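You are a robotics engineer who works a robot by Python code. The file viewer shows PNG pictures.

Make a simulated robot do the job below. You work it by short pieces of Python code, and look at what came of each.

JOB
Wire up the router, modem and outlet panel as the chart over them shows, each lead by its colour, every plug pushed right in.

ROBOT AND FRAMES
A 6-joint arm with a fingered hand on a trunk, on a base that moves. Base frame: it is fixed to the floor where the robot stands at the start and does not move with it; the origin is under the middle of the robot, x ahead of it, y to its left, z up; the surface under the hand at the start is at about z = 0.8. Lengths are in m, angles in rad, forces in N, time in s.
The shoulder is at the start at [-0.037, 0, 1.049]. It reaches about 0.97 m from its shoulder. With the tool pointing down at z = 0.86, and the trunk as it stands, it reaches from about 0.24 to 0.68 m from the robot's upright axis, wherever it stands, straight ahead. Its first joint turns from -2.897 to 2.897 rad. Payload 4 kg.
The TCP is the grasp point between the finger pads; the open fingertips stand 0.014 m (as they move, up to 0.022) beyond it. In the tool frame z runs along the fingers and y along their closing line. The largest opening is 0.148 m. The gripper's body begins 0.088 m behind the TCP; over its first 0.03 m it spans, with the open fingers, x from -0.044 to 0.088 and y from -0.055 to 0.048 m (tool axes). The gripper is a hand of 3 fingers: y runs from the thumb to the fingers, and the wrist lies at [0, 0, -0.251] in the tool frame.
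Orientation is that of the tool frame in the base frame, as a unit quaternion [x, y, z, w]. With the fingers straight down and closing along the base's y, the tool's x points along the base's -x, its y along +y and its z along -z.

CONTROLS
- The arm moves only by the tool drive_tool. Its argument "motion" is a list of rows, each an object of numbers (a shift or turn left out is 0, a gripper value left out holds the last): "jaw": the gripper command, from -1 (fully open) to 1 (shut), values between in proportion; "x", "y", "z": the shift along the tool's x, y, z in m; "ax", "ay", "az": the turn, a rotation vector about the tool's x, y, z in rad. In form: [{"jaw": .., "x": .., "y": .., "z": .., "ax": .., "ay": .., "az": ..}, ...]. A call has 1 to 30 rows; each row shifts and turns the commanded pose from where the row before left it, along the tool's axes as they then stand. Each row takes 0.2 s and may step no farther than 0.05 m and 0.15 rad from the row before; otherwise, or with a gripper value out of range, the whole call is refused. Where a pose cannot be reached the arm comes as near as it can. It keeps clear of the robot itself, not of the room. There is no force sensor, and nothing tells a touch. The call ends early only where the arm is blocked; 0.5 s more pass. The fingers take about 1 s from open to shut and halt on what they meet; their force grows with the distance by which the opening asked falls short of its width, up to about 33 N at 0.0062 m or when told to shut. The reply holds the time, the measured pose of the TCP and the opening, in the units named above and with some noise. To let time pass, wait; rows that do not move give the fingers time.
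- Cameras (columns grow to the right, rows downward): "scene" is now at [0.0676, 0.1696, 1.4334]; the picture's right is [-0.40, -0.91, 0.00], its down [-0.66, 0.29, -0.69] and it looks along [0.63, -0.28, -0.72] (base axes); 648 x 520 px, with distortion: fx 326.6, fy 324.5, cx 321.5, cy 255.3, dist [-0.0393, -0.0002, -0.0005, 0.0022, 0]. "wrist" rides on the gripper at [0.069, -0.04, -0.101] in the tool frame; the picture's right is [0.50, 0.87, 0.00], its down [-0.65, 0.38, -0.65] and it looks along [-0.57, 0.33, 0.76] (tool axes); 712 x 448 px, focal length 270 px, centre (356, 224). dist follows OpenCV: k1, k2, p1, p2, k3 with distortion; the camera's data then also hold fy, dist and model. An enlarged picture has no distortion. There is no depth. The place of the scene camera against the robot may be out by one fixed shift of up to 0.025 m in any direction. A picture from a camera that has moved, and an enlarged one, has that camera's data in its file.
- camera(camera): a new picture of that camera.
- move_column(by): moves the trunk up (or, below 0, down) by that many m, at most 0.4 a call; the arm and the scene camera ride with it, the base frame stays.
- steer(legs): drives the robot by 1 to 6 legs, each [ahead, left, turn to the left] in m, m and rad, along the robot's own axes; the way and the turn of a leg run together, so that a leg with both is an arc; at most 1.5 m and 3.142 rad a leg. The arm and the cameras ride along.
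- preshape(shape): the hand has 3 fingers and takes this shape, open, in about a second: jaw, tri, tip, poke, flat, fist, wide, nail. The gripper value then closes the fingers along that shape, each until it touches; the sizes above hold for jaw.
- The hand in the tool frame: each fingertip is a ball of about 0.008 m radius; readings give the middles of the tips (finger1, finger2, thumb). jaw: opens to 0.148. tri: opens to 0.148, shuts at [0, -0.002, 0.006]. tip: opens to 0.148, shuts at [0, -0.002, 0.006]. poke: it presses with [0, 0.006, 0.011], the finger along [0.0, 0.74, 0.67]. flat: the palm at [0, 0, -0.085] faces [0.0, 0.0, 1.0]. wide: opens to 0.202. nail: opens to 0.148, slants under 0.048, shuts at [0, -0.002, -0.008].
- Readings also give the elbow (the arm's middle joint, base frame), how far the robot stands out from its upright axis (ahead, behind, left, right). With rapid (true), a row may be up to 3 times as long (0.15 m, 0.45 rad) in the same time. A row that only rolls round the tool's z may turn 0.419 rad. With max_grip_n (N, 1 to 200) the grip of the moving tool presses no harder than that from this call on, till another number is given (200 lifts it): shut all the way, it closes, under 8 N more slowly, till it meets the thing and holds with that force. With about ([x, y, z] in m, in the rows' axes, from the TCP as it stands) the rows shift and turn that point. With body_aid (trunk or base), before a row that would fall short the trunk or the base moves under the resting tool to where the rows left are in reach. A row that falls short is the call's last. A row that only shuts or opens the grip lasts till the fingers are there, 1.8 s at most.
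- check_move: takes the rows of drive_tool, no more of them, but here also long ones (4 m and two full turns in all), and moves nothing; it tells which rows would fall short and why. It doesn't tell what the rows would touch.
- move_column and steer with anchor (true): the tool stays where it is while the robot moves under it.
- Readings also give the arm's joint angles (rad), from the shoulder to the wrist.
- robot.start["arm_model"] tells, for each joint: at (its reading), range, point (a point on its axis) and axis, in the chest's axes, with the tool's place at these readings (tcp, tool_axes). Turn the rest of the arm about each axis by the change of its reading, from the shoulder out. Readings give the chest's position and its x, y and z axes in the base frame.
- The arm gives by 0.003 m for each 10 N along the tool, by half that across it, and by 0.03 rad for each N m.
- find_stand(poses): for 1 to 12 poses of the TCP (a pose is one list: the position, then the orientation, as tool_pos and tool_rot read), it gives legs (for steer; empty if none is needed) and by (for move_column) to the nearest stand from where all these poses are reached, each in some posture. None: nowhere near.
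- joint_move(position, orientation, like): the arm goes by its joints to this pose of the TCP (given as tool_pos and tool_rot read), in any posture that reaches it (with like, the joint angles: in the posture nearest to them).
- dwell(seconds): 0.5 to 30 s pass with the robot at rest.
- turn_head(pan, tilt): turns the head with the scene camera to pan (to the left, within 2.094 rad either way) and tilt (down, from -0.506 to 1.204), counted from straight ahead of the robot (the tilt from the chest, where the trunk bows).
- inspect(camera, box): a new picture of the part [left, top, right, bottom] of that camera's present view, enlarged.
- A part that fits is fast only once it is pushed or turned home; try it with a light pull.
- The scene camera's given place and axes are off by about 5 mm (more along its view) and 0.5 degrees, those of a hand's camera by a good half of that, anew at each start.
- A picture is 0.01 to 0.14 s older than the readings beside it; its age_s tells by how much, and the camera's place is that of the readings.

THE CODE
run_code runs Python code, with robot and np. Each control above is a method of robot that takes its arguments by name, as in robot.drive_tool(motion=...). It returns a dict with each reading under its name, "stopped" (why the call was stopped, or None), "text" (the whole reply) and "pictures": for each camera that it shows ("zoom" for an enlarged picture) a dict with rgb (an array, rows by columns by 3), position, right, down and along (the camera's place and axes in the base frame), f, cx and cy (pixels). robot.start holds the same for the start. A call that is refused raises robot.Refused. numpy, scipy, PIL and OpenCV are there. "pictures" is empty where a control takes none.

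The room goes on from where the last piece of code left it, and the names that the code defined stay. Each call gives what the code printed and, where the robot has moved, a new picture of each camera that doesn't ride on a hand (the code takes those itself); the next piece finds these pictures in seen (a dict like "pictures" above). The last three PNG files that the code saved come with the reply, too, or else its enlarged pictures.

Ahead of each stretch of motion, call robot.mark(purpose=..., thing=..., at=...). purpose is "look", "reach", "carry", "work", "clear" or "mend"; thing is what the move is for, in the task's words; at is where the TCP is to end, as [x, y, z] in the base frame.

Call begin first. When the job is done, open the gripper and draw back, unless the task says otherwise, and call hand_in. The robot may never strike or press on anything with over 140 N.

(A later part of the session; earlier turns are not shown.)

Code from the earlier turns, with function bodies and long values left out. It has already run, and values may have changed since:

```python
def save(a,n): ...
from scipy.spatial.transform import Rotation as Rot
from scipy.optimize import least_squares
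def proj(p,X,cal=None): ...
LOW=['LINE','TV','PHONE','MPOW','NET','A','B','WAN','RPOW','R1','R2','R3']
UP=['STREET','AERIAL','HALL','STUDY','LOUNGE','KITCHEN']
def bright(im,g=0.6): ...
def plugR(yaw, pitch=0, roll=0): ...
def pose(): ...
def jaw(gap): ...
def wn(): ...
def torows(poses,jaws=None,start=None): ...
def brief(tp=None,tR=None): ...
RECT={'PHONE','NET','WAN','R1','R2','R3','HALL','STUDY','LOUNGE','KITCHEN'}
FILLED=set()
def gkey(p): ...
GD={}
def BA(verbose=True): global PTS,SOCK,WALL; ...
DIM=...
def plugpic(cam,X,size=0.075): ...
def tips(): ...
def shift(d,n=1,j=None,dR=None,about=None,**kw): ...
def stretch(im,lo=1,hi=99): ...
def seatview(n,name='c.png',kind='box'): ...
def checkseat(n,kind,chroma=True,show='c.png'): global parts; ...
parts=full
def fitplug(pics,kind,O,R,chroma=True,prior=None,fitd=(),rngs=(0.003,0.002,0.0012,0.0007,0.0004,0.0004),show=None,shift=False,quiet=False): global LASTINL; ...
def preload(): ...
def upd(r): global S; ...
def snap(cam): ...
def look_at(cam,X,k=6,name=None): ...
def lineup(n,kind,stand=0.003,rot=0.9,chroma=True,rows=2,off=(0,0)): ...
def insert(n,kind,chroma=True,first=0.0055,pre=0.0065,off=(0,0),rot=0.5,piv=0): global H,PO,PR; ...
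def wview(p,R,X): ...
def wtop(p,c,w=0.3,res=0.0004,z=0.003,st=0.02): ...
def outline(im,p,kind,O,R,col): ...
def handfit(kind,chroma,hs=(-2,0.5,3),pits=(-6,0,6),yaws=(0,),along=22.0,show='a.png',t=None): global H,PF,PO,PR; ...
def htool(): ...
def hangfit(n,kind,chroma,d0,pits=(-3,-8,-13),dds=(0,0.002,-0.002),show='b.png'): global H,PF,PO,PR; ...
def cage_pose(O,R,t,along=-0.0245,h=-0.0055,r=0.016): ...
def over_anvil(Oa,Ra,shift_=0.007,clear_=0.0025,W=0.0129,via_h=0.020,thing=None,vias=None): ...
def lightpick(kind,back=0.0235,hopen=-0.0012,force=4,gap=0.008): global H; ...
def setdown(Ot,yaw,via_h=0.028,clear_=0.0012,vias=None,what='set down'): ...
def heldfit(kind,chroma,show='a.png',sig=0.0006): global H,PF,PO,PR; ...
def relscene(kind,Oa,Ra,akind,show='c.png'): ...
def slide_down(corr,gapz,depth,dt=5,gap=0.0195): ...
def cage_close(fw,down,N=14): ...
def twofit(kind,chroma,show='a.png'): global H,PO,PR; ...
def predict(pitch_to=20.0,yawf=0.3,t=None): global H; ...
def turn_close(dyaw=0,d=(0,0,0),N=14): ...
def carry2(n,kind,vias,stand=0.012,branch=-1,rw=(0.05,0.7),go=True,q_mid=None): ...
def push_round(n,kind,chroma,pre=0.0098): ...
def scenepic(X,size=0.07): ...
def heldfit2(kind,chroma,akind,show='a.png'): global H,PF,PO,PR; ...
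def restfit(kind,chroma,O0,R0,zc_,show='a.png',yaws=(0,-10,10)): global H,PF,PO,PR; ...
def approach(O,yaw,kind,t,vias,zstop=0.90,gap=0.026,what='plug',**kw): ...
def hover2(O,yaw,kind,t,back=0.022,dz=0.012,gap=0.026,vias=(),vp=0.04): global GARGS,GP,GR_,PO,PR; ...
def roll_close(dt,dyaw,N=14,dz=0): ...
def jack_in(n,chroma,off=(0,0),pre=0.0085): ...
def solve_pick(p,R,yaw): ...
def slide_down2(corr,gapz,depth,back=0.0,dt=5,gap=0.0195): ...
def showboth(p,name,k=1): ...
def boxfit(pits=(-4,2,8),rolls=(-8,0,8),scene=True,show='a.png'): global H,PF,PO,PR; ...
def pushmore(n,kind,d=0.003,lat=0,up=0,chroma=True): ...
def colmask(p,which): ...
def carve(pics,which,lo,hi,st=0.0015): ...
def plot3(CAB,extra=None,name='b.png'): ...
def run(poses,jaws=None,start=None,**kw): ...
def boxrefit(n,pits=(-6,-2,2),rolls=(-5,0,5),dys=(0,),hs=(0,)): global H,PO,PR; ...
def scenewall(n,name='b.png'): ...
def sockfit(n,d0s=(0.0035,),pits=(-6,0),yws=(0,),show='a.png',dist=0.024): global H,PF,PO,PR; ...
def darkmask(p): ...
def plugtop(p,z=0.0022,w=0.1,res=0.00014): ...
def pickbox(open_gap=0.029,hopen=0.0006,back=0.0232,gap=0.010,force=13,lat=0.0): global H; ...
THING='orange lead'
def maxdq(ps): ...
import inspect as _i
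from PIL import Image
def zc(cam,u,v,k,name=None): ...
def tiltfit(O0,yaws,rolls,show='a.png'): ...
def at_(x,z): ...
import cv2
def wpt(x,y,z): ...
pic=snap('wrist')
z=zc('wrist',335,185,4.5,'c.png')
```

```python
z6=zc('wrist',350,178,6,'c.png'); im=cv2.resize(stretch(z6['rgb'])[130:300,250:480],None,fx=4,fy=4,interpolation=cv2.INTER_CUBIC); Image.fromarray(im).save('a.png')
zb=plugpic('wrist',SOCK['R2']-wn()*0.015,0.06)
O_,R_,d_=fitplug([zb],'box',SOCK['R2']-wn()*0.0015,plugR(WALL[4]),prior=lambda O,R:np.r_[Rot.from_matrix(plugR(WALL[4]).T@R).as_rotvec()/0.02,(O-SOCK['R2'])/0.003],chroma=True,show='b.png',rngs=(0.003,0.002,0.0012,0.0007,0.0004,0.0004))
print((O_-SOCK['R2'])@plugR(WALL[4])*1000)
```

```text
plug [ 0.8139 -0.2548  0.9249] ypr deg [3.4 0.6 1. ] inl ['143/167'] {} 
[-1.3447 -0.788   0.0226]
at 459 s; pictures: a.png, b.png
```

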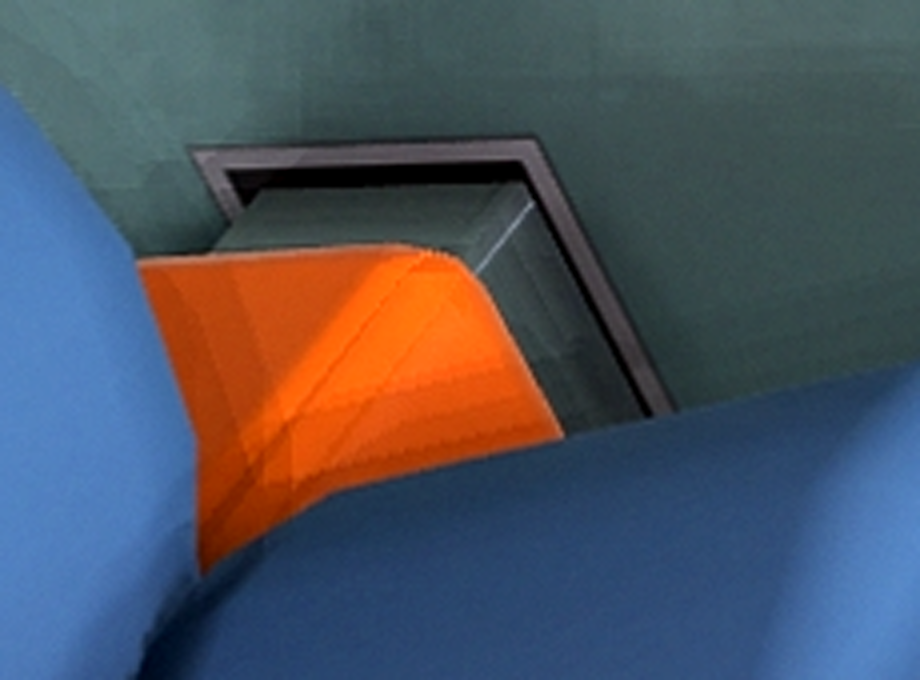

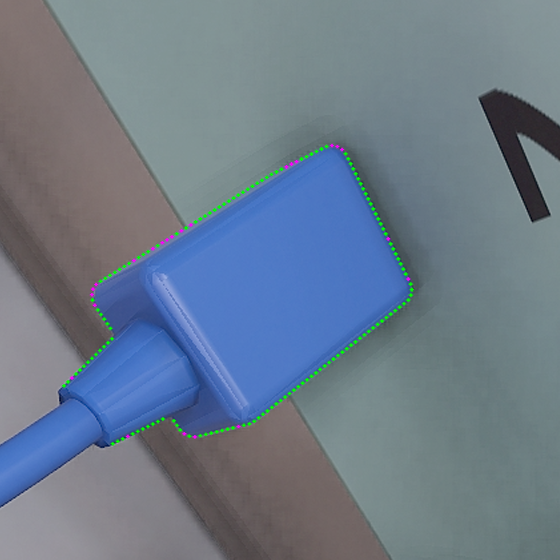

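```python
Rw=plugR(WALL[4]); kk=gkey(z6)
Vb=np.array([[a_*-0.0276,b_*0.0078,c_*0.00625] for a_ in(0,1) for b_ in(-1,1) for c_ in(-1,1)])
obs_=[(SOCK['R2']+Rw@v_,zb,proj(zb,O_+R_@v_),0.0002) for v_ in Vb]
obs_+=[(SOCK['R3']+Rw@[0,0.00655,-0.0046],z6,np.array([250+(229+.5)/4-.5,130+(171+.5)/4-.5]),0.00006),(SOCK['R3']+Rw@[0,0.00655,0.0046],z6,np.array([250+(522+.5)/4-.5,130+(162+.5)/4-.5]),0.00006)]
def manloc(obs,kk):
    def res(g):
        GD[kk]=g*0.001; r=[g[:3]/1.5,g[3:]/2.0]
        for X,p,uv,s in obs: r.append((proj(p,X)-uv)*np.linalg.norm(X-p['position'])/p['f']/s)
        return np.concatenate(r)
    s=least_squares(res,np.full(6,0.3)); GD[kk]=s.x*0.001; print(np.round(s.x,2),np.round(s.fun,1))
manloc(obs_,kk)
sockfit('R3',d0s=(0.006,0.008,0.01),pits=(-5,0,5),dist=0.016)
print([preload() for _ in range(2)], tips())
seatview('R3','c.png','box');
```

```text
[ 1.56  0.77 -0.63  0.38 -0.36  1.2 ] [ 1.   0.5 -0.4  0.2 -0.2  0.6  1.9  0.6  1.1 -0.4  1.   0.6 -0.1 -0.6  0.5  0.9 -0.6  0.1 -0.3  0.9 -1.7 -0.1 -2.5 -0.2  2.  -0.6]
no landmarks seen
plug [ 0.8157 -0.3102  0.9246] ypr deg [ 5.4 -0.  -3.4] inl ['54/68'] {} 
tip vs R3 (in,left,up) mm [10.12  0.01 -0.21] ypr [ 2.  -0.  -3.4]
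tips in plug [[-18.9, 2.0, 17.1], [-17.5, -11.8, 4.9], [-18.0, 13.3, 6.1]] [-15.69   1.25   5.26] vs socket [[-21.8, 1.9, 16.7], [-19.9, -12.5, 5.4], [-21.3, 12.5, 5.1]]
[array([ 0.0072,  0.0015, -0.0014]), array([ 0.0072,  0.0015, -0.0014])] (array([0.0009, 0.0155, 0.0141]), [-0.0034, 0.0044, 0.0039])
at 459 s; pictures: scene, a.png, c.png
```

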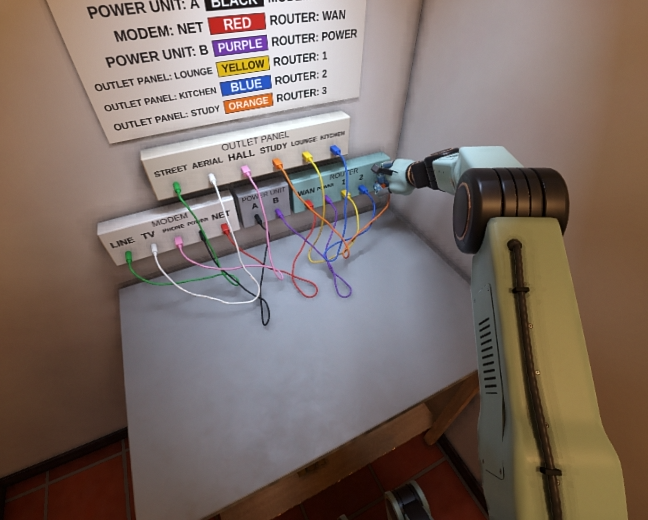

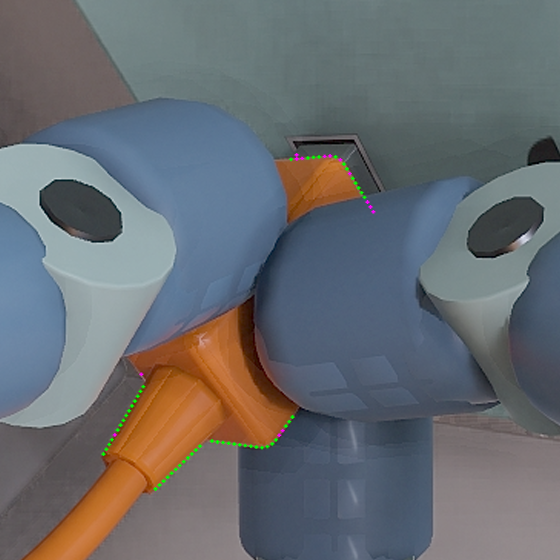

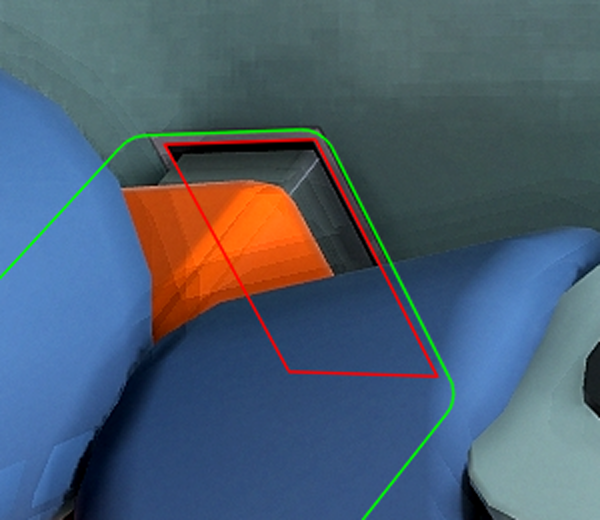

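```python
p,R=pose(); Rw=plugR(WALL[4])
robot.mark(purpose='mend',thing='orange lead, fresh hold on the plug in router 3',at=(p+Rw@[-0.007,0,-0.004]).tolist())
ds=[(-0.0058,-0.001,0.0008),(-0.0078,-0.001,0.0008),(-0.012,-0.0012,-0.001),(-0.0132,-0.0012,-0.0032)]
upd(robot.drive_tool(motion=torows([(p+Rw@d,R) for d in ds],[None,jaw(0.0245),None,None]))); brief(); print(tips(),preload())
sockfit('R3',d0s=(0.006,0.008,0.01),pits=(-8,-3,1),dist=0.02)
seatview('R3','c.png','box');
```

```text
t 459.7 pos [ 0.7921 -0.31    0.9351] gap 0.0233 q [ 0.53  0.85  1.08  1.34  0.56 -0.63] stopped None
(array([0.0049, 0.0182, 0.0183]), [-0.0024, 0.0051, 0.0037]) [-0.0004 -0.0006 -0.0009]
no landmarks seen
plug [ 0.8148 -0.309   0.9242] ypr deg [ 3.  -1.5 -0.3] inl ['61/83'] {} 
tip vs R3 (in,left,up) mm [ 9.37  0.7  -0.29] ypr [-0.3 -1.5 -0.3]
tips in plug [[-20.9, 1.9, 17.5], [-22.1, -14.3, 2.4], [-25.3, 17.2, 2.0]] [-21.08   1.42   3.06] vs socket [[-24.9, 2.9, 16.3], [-25.8, -13.4, 1.3], [-28.7, 18.1, 0.6]]
at 460 s; pictures: scene, a.png, c.png
```

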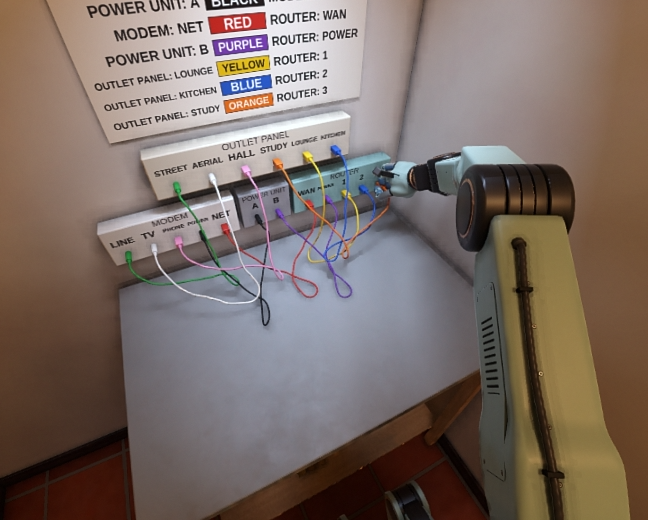

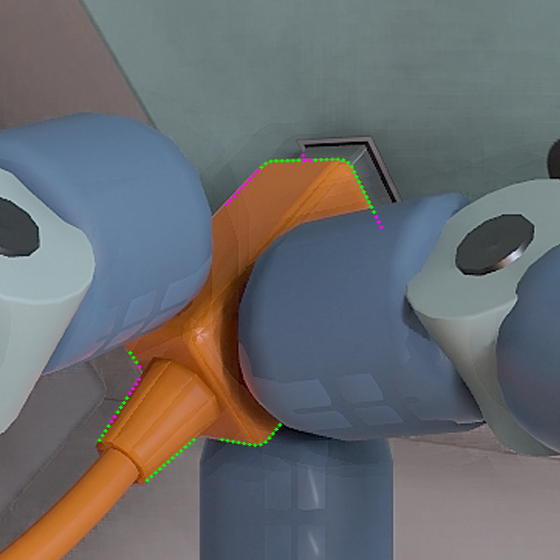

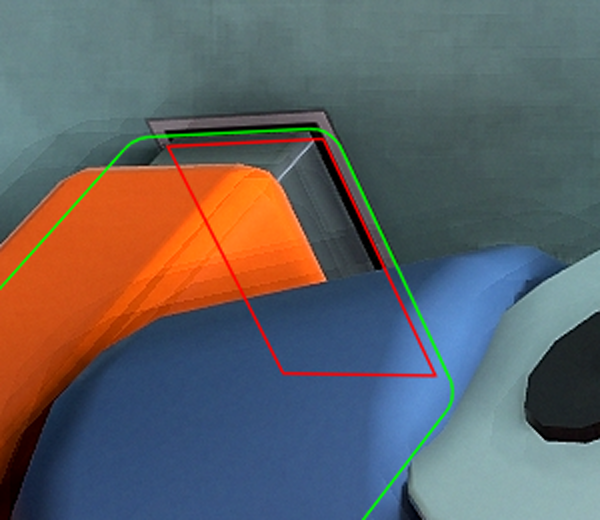

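```python
def loc_R3():
    """camera fix from the seated blue plug next door"""
    zb=plugpic('wrist',SOCK['R2']-wn()*0.015,0.06); kk=gkey(zb); GD.pop(kk,None); Rw=plugR(WALL[4])
    O_,R_,d_=fitplug([zb],'box',SOCK['R2']-wn()*0.001,Rw,prior=lambda O,R:np.r_[Rot.from_matrix(Rw.T@R).as_rotvec()/0.02,(O-SOCK['R2'])/0.003],chroma=True,quiet=True,rngs=(0.003,0.002,0.0012,0.0007,0.0004,0.0004))
    obs=[(SOCK['R2']+Rw@v_,zb,proj(zb,O_+R_@v_),0.0002) for v_ in Vb]
    def res(g):
        GD[kk]=g*0.001; r=[g[:3]/1.5,g[3:]/2.0]
        for X,p,uv,s in obs: r.append((proj(p,X)-uv)*np.linalg.norm(X-p['position'])/p['f']/s)
        return np.concatenate(r)
    s=least_squares(res,np.full(6,0.3)); GD[kk]=s.x*0.001; print('blue loc',np.round(s.x,2))
robot.mark(purpose='work',thing='orange lead, push plug home in router 3',at=(pose()[0]+wn()*0.006).tolist())
rows=shift(Rw@[0.0,-0.0008,-0.0003],1)+[{'jaw':jaw(0.009)}]+shift(wn()*0.013,3)
upd(robot.drive_tool(motion=rows,max_grip_n=18)); brief(); print(tips(),preload())
loc_R3(); sockfit('R3',d0s=(0.009,0.0115,0.013),pits=(-2,1),dist=0.016); seatview('R3','c.png','box');
```

```text
t 461.3 pos [ 0.8    -0.3118  0.9351] gap 0.0192 q [ 0.53  0.88  1.02  1.28  0.57 -0.56] stopped None
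(array([0.0041, 0.0148, 0.0147]), [0.0001, 0.0041, 0.0049]) [ 0.0049  0.0008 -0.0005]
blue loc [-0.79 -1.14  0.05 -0.91 -0.42  0.  ]
no landmarks seen
plug [ 0.8148 -0.3104  0.9247] ypr deg [ 6.4 -1.3 -3. ] inl ['63/76'] {} 
tip vs R3 (in,left,up) mm [9.27 0.12 0.14] ypr [ 3.1 -1.3 -3. ]
tips in plug [[-12.6, 1.1, 15.2], [-16.2, -12.1, 3.4], [-15.6, 13.4, 3.2]] [-14.37   0.5    2.78] vs socket [[-16.6, 0.6, 14.6], [-19.2, -13.3, 3.4], [-19.9, 12.1, 2.0]]
at 461 s; pictures: scene, a.png, c.png
```

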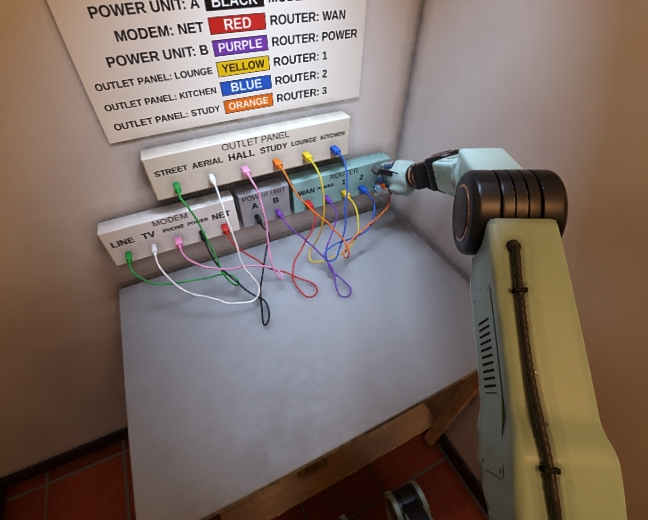

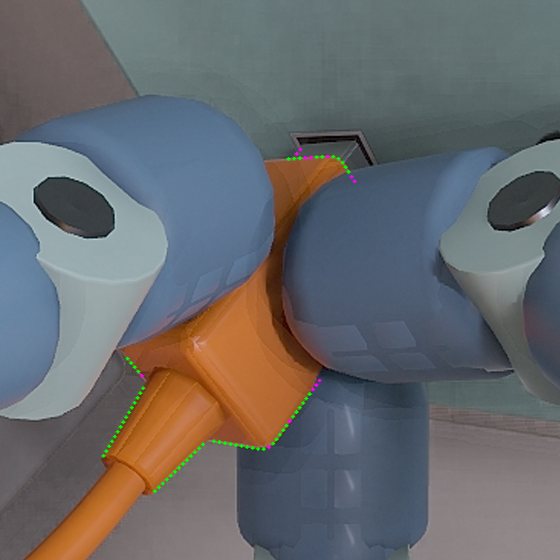

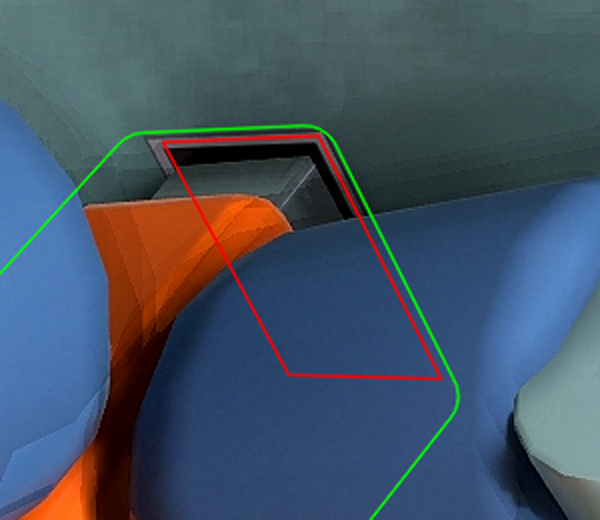

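```python
p,R=pose(); Rw=plugR(WALL[4])
robot.mark(purpose='mend',thing='orange lead, fingertips behind the plug in router 3',at=(p+Rw@[-0.019,0.001,-0.003]).tolist())
ds=[(-0.0045,-0.0002,0.0003),(-0.0072,0.0,0.0003),(-0.013,0.0002,0.0),(-0.020,0.0002,-0.0012),(-0.0238,0.0002,-0.0022)]
upd(robot.drive_tool(motion=torows([(p+Rw@d,R) for d in ds],[None,jaw(0.027),None,None,None]))); brief(); print(tips(),preload())
loc_R3(); sockfit('R3',d0s=(0.006,0.008,0.01),pits=(-8,-3,1),dist=0.022)
seatview('R3','c.png','box');
```

```text
t 462.6 pos [ 0.782  -0.3116  0.9329] gap 0.0246 q [ 0.54  0.83  1.13  1.39  0.56 -0.7 ] stopped None
(array([0.0088, 0.0182, 0.0183]), [0.0007, 0.0042, 0.0056]) [-0.0009  0.0001 -0.0004]
blue loc [-0.06  0.34 -1.01 -1.04 -0.31 -0.16]
loc [] 1 [-0.14  0.47 -0.81  0.1   0.11  0.05] rms mm 0.01
plug [ 0.8144 -0.3097  0.9248] ypr deg [ 3.3 -0.9 -1.3] inl ['83/98'] {} 
tip vs R3 (in,left,up) mm [8.9  0.12 0.11] ypr [-0.  -0.9 -1.3]
tips in plug [[-26.7, 2.5, 15.4], [-33.2, -14.7, -0.7], [-34.5, 16.3, -3.1]] [-31.46   1.08  -0.43] vs socket [[-31.0, 3.0, 14.8], [-37.2, -14.6, -1.0], [-38.5, 16.4, -4.2]]
at 463 s; pictures: scene, a.png, c.png
```

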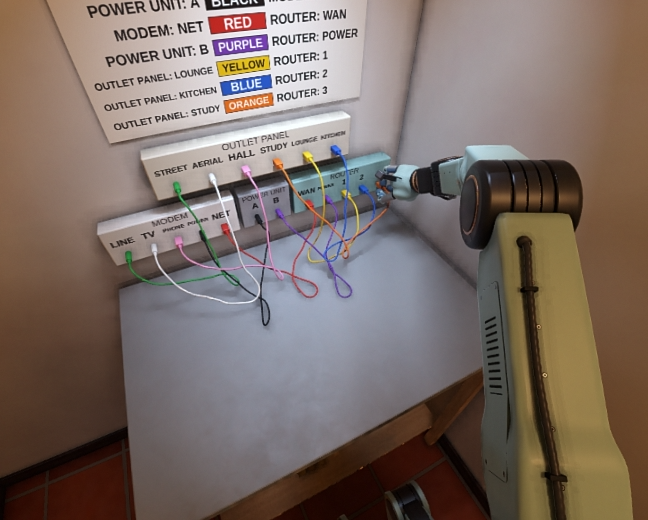

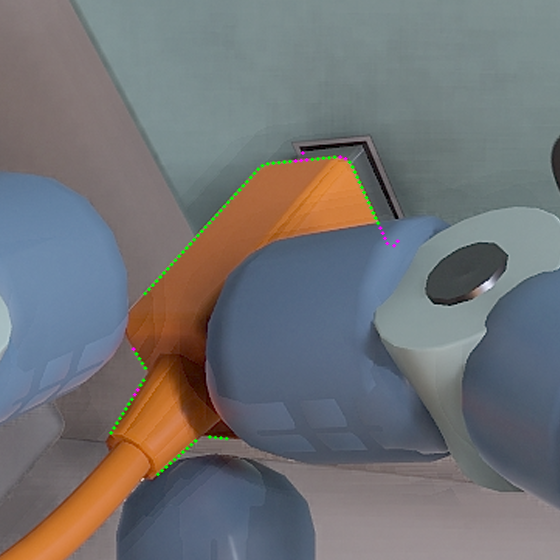

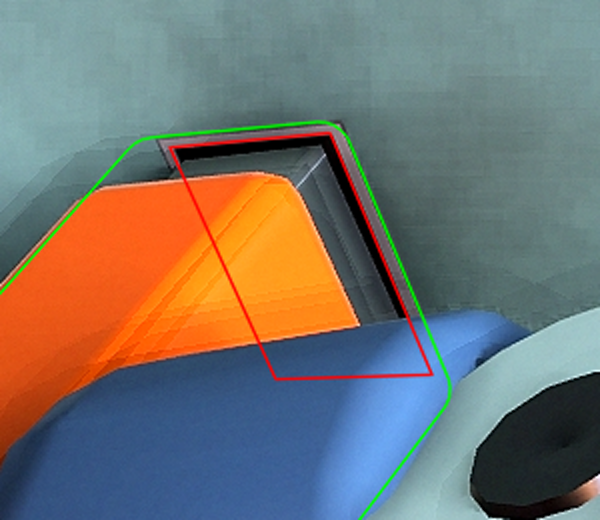

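```python
rows=[{'jaw':jaw(0.036)}]+shift(Rw@[-0.0022,-0.0008,0.0],1)
upd(robot.drive_tool(motion=rows)); brief(); print(tips(),preload())
loc_R3(); sockfit('R3',d0s=(0.008,0.01),pits=(-5,-1),dist=0.022)
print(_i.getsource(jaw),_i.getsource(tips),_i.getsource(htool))
```

```text
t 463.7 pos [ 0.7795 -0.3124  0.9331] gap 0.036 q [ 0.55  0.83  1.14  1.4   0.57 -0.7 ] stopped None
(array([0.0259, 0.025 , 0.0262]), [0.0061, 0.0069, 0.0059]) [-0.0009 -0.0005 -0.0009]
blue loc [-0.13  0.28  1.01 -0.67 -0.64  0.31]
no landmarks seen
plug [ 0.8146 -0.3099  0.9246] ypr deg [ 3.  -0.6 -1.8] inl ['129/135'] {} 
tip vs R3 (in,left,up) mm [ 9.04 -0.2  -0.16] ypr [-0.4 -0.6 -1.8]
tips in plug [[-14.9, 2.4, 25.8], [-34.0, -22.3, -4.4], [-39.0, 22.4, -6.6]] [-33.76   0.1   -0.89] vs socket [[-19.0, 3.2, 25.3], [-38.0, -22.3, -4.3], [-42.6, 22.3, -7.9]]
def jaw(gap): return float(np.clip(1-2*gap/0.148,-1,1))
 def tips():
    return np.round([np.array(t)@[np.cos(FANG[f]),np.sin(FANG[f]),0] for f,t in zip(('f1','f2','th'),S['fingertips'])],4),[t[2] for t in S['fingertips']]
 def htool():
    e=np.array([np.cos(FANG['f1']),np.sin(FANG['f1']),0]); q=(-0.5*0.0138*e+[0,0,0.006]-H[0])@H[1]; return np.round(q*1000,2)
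at 464 s; pictures: scene, a.png
```

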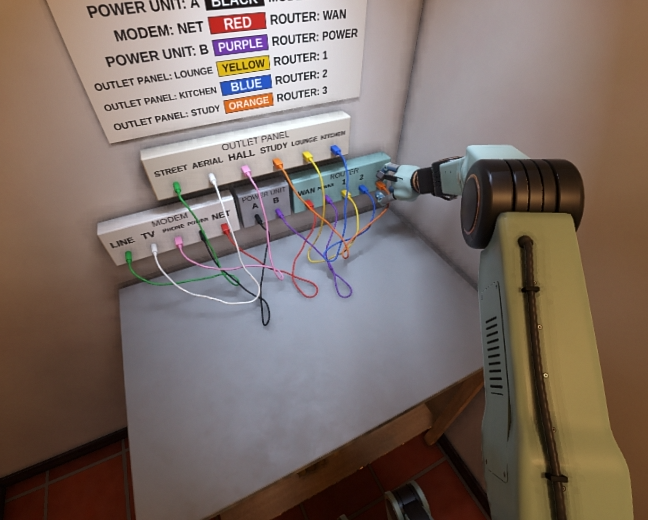

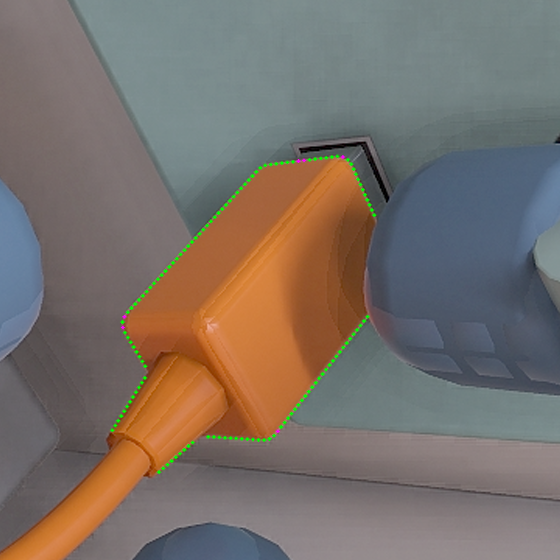

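```python
robot.mark(purpose='work',thing='orange lead, push plug home in router 3',at=(pose()[0]+wn()*0.005).tolist())
rows=shift(Rw@[-0.0012,0.0,0.0],1); rows[0]['jaw']=jaw(0.024)
rows+=[{'jaw':jaw(0.008)}]+shift(Rw@[0.014,0.0014,-0.0008],4)
upd(robot.drive_tool(motion=rows,max_grip_n=18)); brief(); print(tips(),preload())
loc_R3(); sockfit('R3',d0s=(0.009,0.0115,0.013),pits=(-2,1),dist=0.02); seatview('R3','c.png','box');
```

```text
t 465.9 pos [ 0.7825 -0.3139  0.9351] gap 0.0116 q [ 0.54  0.84  1.1   1.34  0.56 -0.64] stopped None
(array([0.006 , 0.0124, 0.011 ]), [0.0019, 0.0046, 0.0043]) [ 0.0096  0.0029 -0.0036]
blue loc [ 0.24  0.69  0.59 -0.6  -0.71  0.94]
loc [] 2 [ 0.73  0.73  0.49  0.02 -0.12  0.14] rms mm 0.02
plug [ 0.8163 -0.3099  0.9247] ypr deg [ 5.  -3.9 -0.3] inl ['54/64'] {} 
tip vs R3 (in,left,up) mm [10.74  0.21  0.69] ypr [ 1.6 -3.9 -0.3]
tips in plug [[-27.5, -0.2, 15.7], [-33.4, -10.3, 4.3], [-33.2, 9.5, 4.8]] [-32.44  -0.2    3.09] vs socket [[-30.6, -1.0, 13.6], [-35.4, -11.4, 1.9], [-35.8, 8.4, 2.3]]
at 466 s; pictures: scene, a.png, c.png
```

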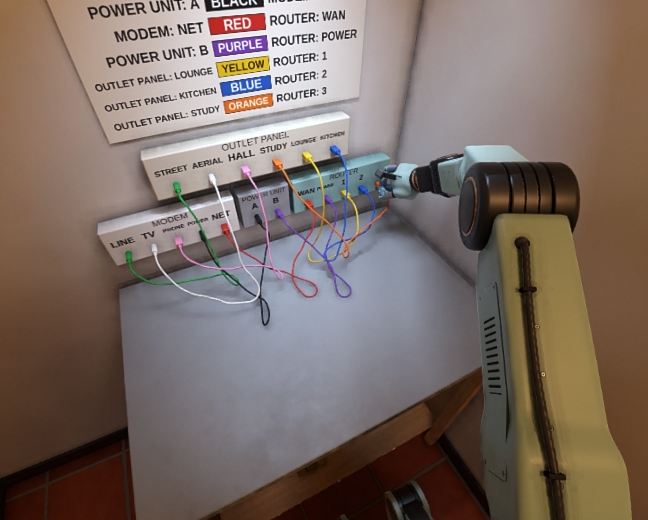

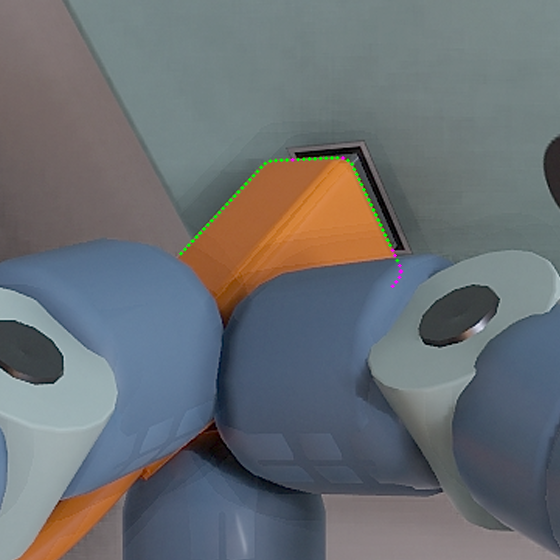

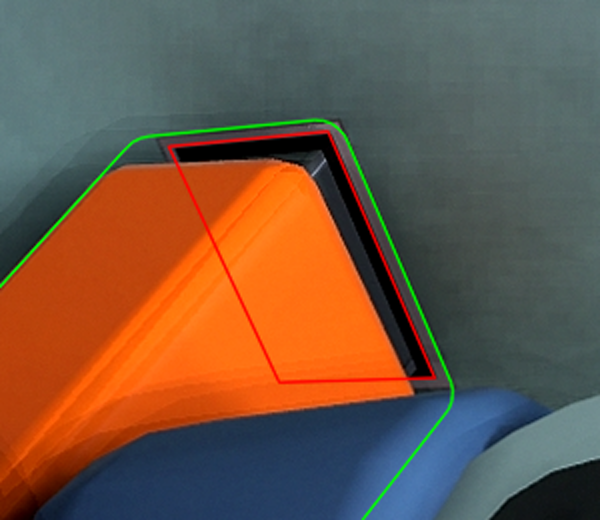

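```python
rows=shift(Rw@[0.0,-0.0003,0.002],1)+shift(Rw@[0.0022,0.0003,0.0],1)
upd(robot.drive_tool(motion=rows)); brief(); print(tips(),preload())
loc_R3(); sockfit('R3',d0s=(0.0105,0.0117,0.013),pits=(-3,0),dist=0.02); seatview('R3','c.png','box');
```

```text
t 466.6 pos [ 0.785  -0.3137  0.9356] gap 0.011 q [ 0.54  0.85  1.09  1.32  0.56 -0.62] stopped None
(array([0.006 , 0.012 , 0.0102]), [0.0019, 0.0042, 0.0049]) [ 0.0094  0.0028 -0.0024]
blue loc [-0.12 -1.14  0.83 -1.04 -0.87  0.29]
loc [] 1 [ 0.04 -1.01  0.91 -0.13 -0.1  -0.1 ] rms mm 0.01
plug [ 0.8182 -0.3098  0.9242] ypr deg [  9.7 -14.9  -1.4] inl ['27/58'] {} 
tip vs R3 (in,left,up) mm [12.23  1.21  2.71] ypr [  6.4 -14.9  -1.4]
tips in plug [[-23.4, 2.2, 22.1], [-33.0, -6.4, 11.9], [-29.2, 12.1, 12.8]] [-30.74   2.75  10.76] vs socket [[-28.6, -0.6, 14.7], [-34.2, -10.1, 2.5], [-32.8, 8.7, 3.9]]
at 467 s; pictures: scene, a.png, c.png
```

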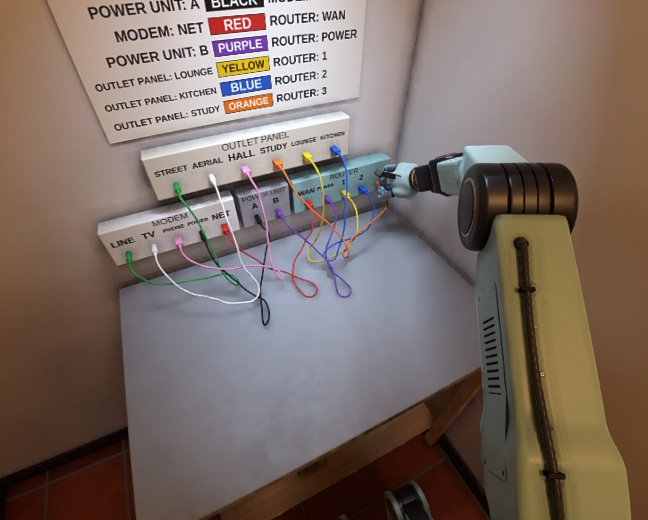

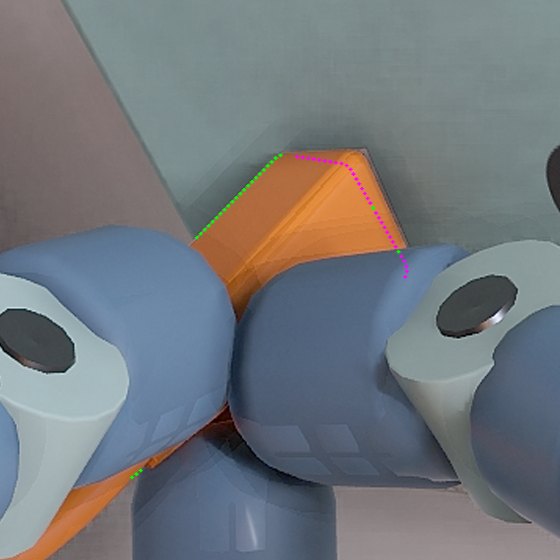

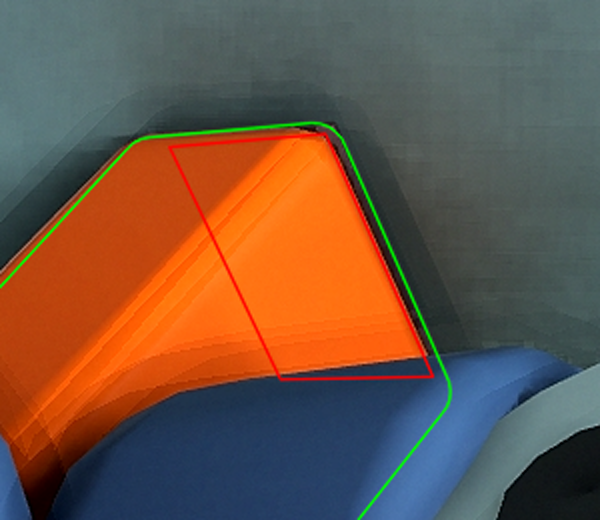

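```python
z=checkseat('R3','box',True,show='a.png')
im=seatview('R3',None,'box'); z6=look_at('wrist',SOCK['R3'],6); u,v=proj(z6,SOCK['R3']).astype(int)
Image.fromarray(cv2.resize(stretch(z6['rgb'])[v-100:v+90,u-120:u+120],None,fx=4,fy=4,interpolation=cv2.INTER_CUBIC)).save('c.png')
z=zc('scene',378,190,6,'c.png'); Image.fromarray(cv2.resize(z['rgb'][170:350,180:420],None,fx=4,fy=4,interpolation=cv2.INTER_CUBIC)).save('b.png')
```

```text
loc [] 1 [ 0.04 -1.01  0.91 -0.13 -0.1  -0.1 ] rms mm 0.01
plug [ 0.8215 -0.3093  0.9248] ypr deg [ 2.5 -0.5  0. ] inl ['19/25'] {} 
SEAT R3 front face (in,left,up) mm [ 3.1   0.13 -0.07]
at 467 s; pictures: a.png, c.png, b.png
```

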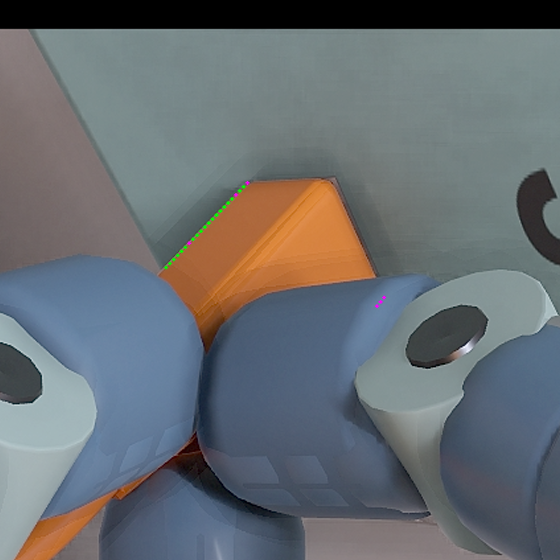

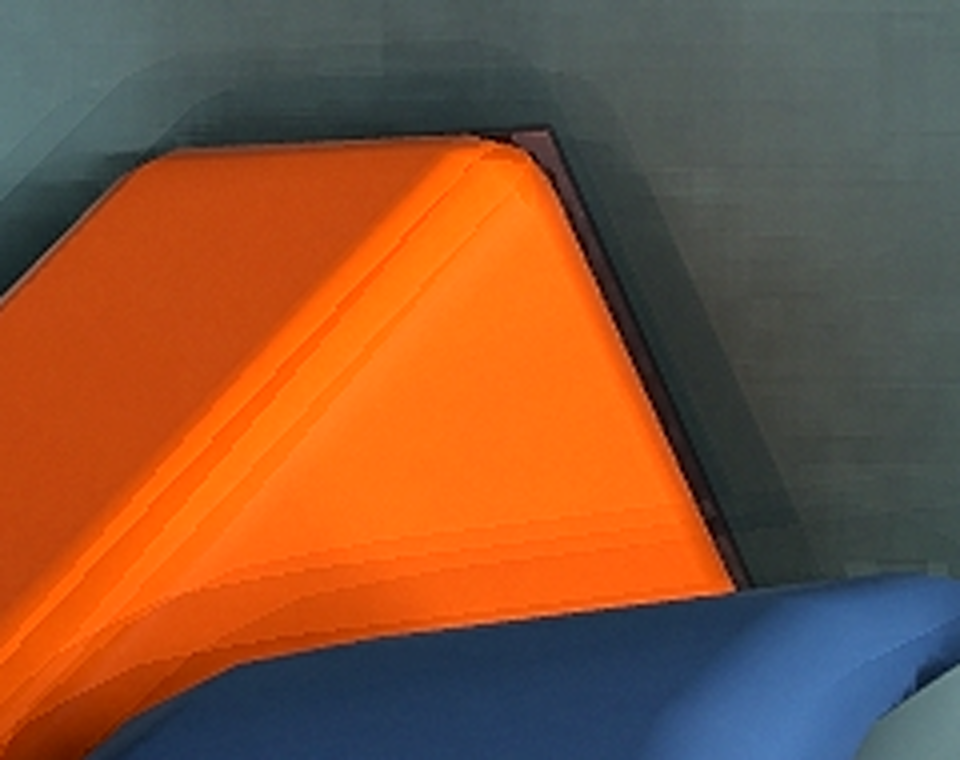

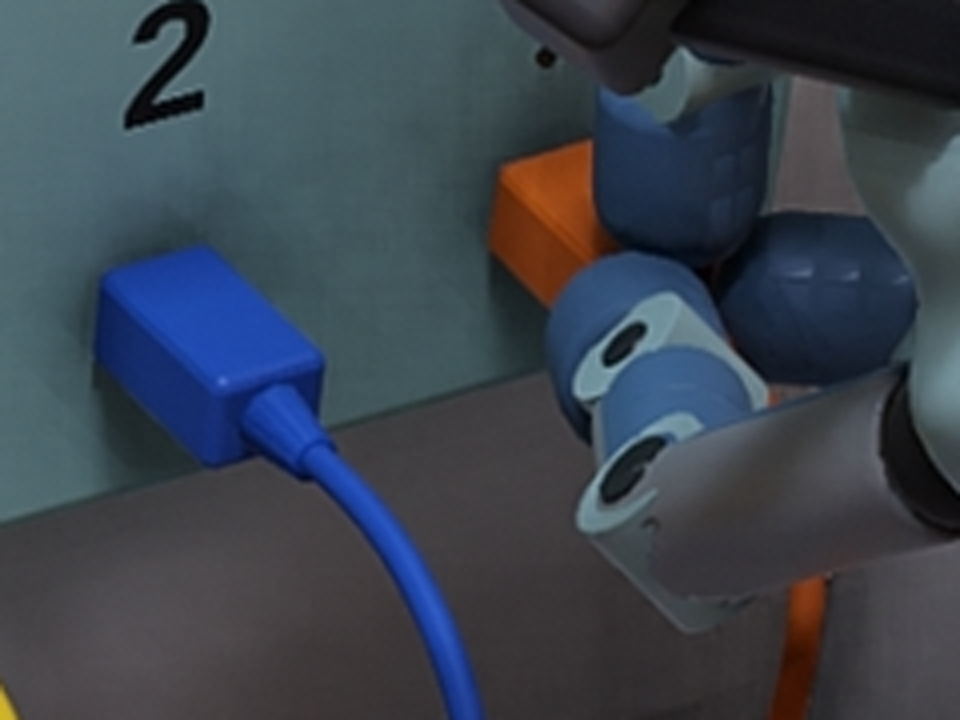

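```python
robot.mark(purpose='work',thing='orange lead, light pull at router 3',at=(pose()[0]-wn()*0.002).tolist())
upd(robot.drive_tool(motion=shift(Rw@[-0.0122,-0.0022,0.0016],2))); brief(); print(tips(),preload())
loc_R3(); a_=seatview('R3',None,'box')
p,R=pose(); d_=-wn()*0.018+np.array([0,0,0.016])
robot.mark(purpose='clear',thing=THING,at=(p+d_).tolist())
rows=[{'jaw':jaw(0.034)}]+torows([(p-wn()*0.006+[0,0,0.004],R),(p+d_,R)])
upd(robot.drive_tool(motion=rows)); brief(); FILLED.add('R3'); print(tips())
loc_R3(); checkseat('R3','box',True,show='b.png'); save(np.hstack([a_,seatview('R3',None,'box')]),'c.png')
```

```text
t 467.5 pos [ 0.7836 -0.313   0.934 ] gap 0.0095 q [ 0.55  0.83  1.12  1.37  0.57 -0.67] stopped None
(array([0.0076, 0.0114, 0.0086]), [0.0027, 0.0051, 0.0032]) [-0.0015 -0.      0.0011]
blue loc [ 0.11  0.13  0.14 -0.78 -0.75 -0.05]
t 469.2 pos [ 0.7645 -0.3147  0.9501] gap 0.0358 q [ 0.56  0.77  1.21  1.41  0.58 -0.72] stopped None
(array([0.0248, 0.0256, 0.0241]), [0.006, 0.0064, 0.0055])
blue loc [-0.34 -0.65  0.54 -0.69 -0.93  0.42]
loc [] 2 [ 0.1  -0.62  0.7  -0.11 -0.11 -0.09] rms mm 0.01
plug [ 0.8185 -0.3095  0.9247] ypr deg [ 3.1 -1.1 -0.2] inl ['143/154'] {} 
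SEAT R3 front face (in,left,up) mm [ 0.1   0.03 -0.19]
at 469 s; pictures: scene, b.png, c.png
```

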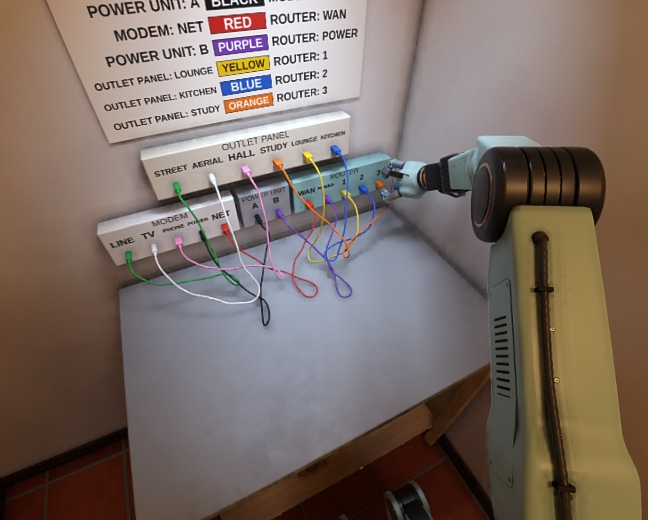

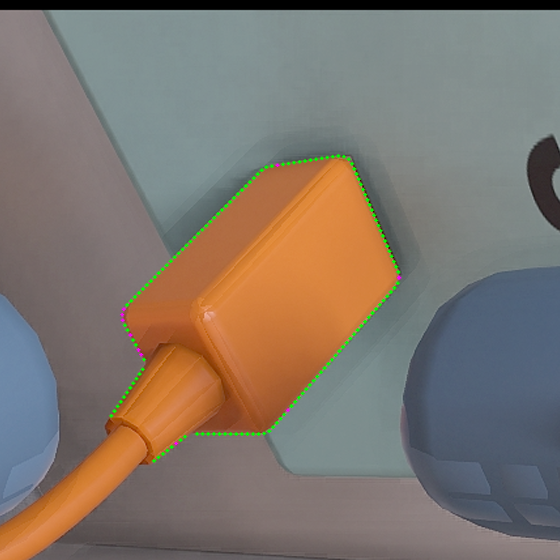

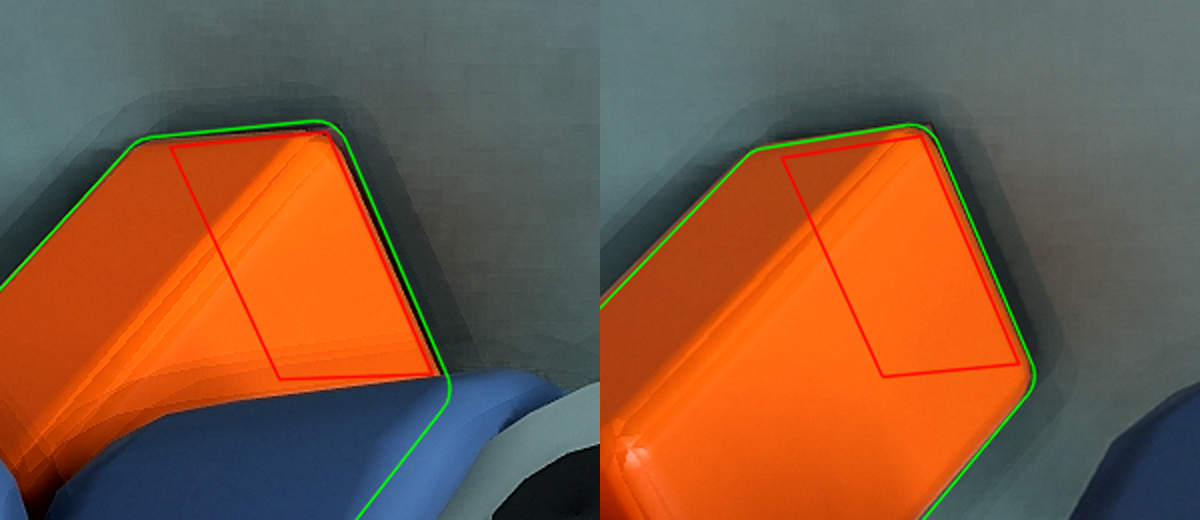

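```python
names=LOW+UP; print(names, RECT)
KIND={n:('box' if n in RECT else None) for n in names}
print(DIM.keys())
z1=zc('scene',175,232,4.2,'c.png'); z2=zc('scene',315,200,4.2,'c.png'); z3=zc('scene',255,160,3.2,'c.png')
Image.fromarray(cv2.resize(z1['rgb'],None,fx=1.6,fy=1.6,interpolation=cv2.INTER_CUBIC)).save('a.png')
Image.fromarray(cv2.resize(z2['rgb'],None,fx=1.6,fy=1.6,interpolation=cv2.INTER_CUBIC)).save('b.png')
Image.fromarray(cv2.resize(z3['rgb'],None,fx=1.6,fy=1.6,interpolation=cv2.INTER_CUBIC)).save('c.png')
```

```text
['LINE', 'TV', 'PHONE', 'MPOW', 'NET', 'A', 'B', 'WAN', 'RPOW', 'R1', 'R2', 'R3', 'STREET', 'AERIAL', 'HALL', 'STUDY', 'LOUNGE', 'KITCHEN'] {'NET', 'HALL', 'R2', 'R1', 'WAN', 'R3', 'KITCHEN', 'LOUNGE', 'STUDY', 'PHONE'}
dict_keys(['box', 'barrel', 'jack'])
at 469 s; pictures: a.png, b.png, c.png
```

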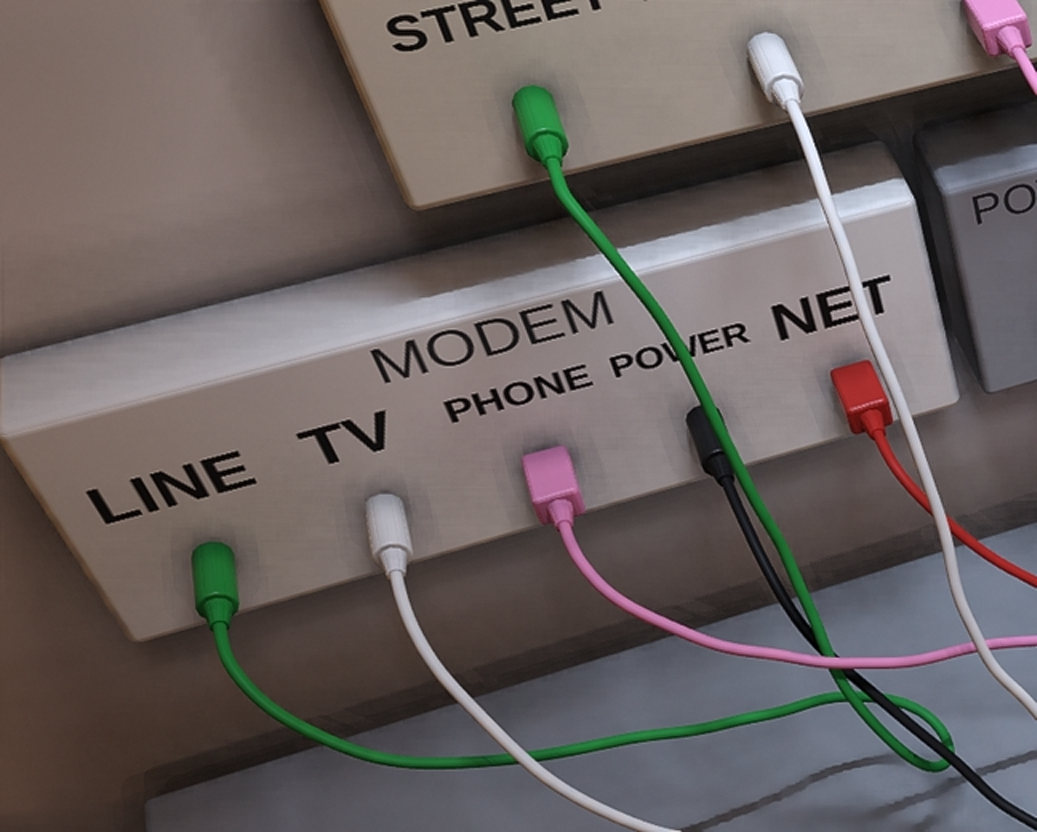

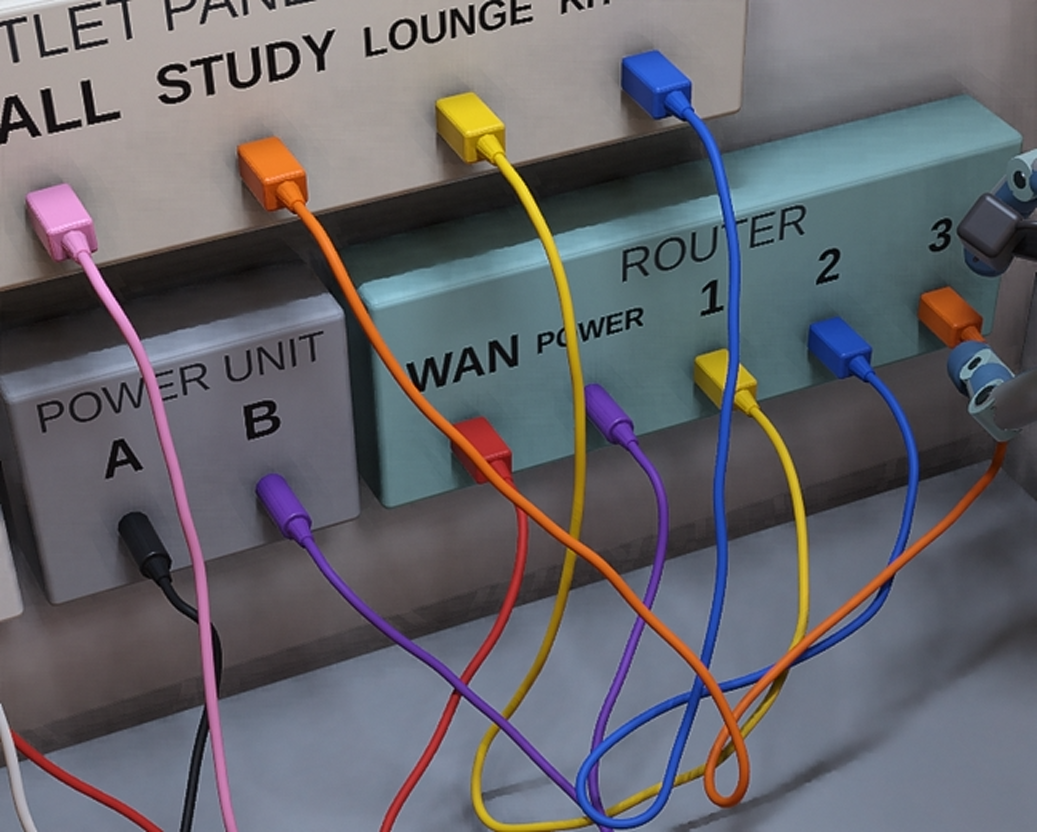

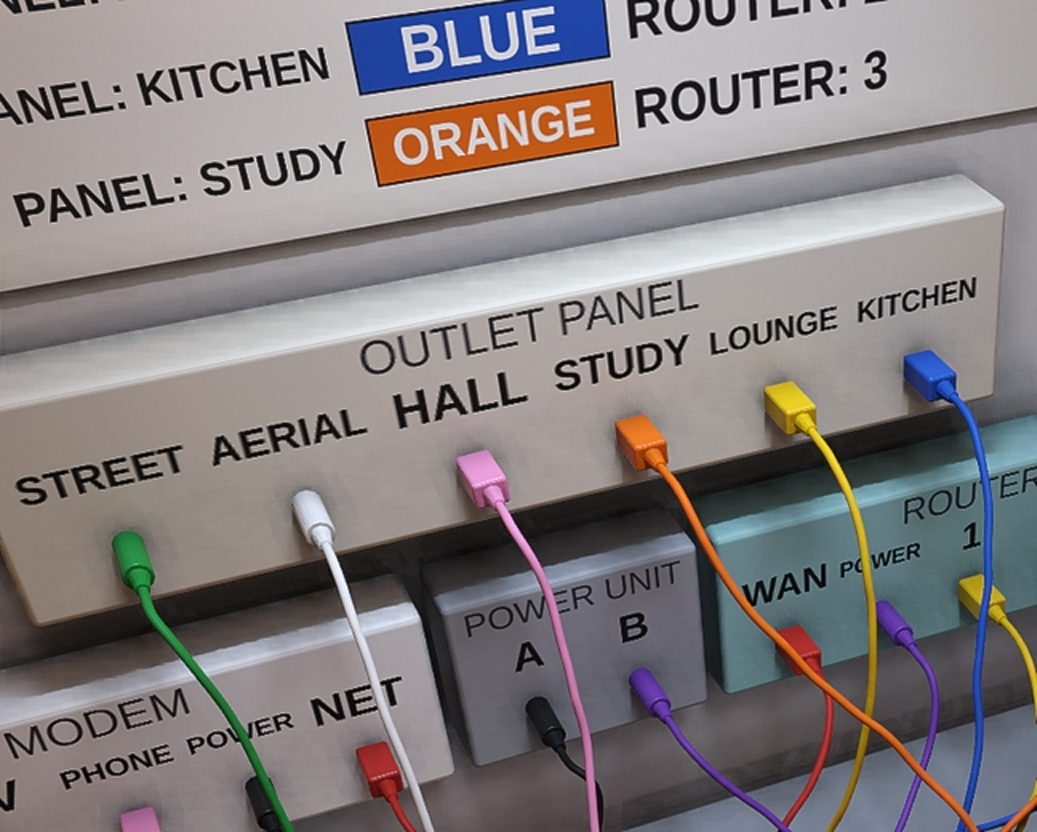

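```python
KD={n:('box' if n in RECT else 'jack' if n in('LINE','TV','STREET','AERIAL') else 'barrel') for n in names}
tiles=[]
for n in names:
    z=look_at('scene',SOCK[n]-wn()*0.015,6); c=proj(z,SOCK[n]-wn()*0.015); u,v=np.round(c).astype(int); K=4; h=32
    u=int(np.clip(u,h,648-h)); v=int(np.clip(v,h,520-h))
    im=cv2.resize(z['rgb'][v-h:v+h,u-h:u+h],None,fx=K,fy=K,interpolation=cv2.INTER_CUBIC); im=np.clip(im*1.25,0,255).astype(np.uint8)
    V=parts(KD[n],DIM[KD[n]])[0]; P=(proj(z,SOCK[n]+V@Rw.T)-[u-h,v-h]+0.5)*K-0.5
    cv2.polylines(im,[np.round(cv2.convexHull(P.astype(np.float32))*8).astype(np.int32)],True,(0,255,255),1,cv2.LINE_AA,3)
    cv2.putText(im,n,(4,16),0,0.55,(255,255,255),1); tiles.append(im)
Image.fromarray(np.vstack([np.hstack(tiles[i:i+6]) for i in (0,6,12)])).save('a.png')
pic=snap('wrist'); Image.fromarray(cv2.resize(pic['rgb'],None,fx=1.5,fy=1.5,interpolation=cv2.INTER_CUBIC)).save('b.png')
```

```text
at 469 s; pictures: a.png, b.png
```

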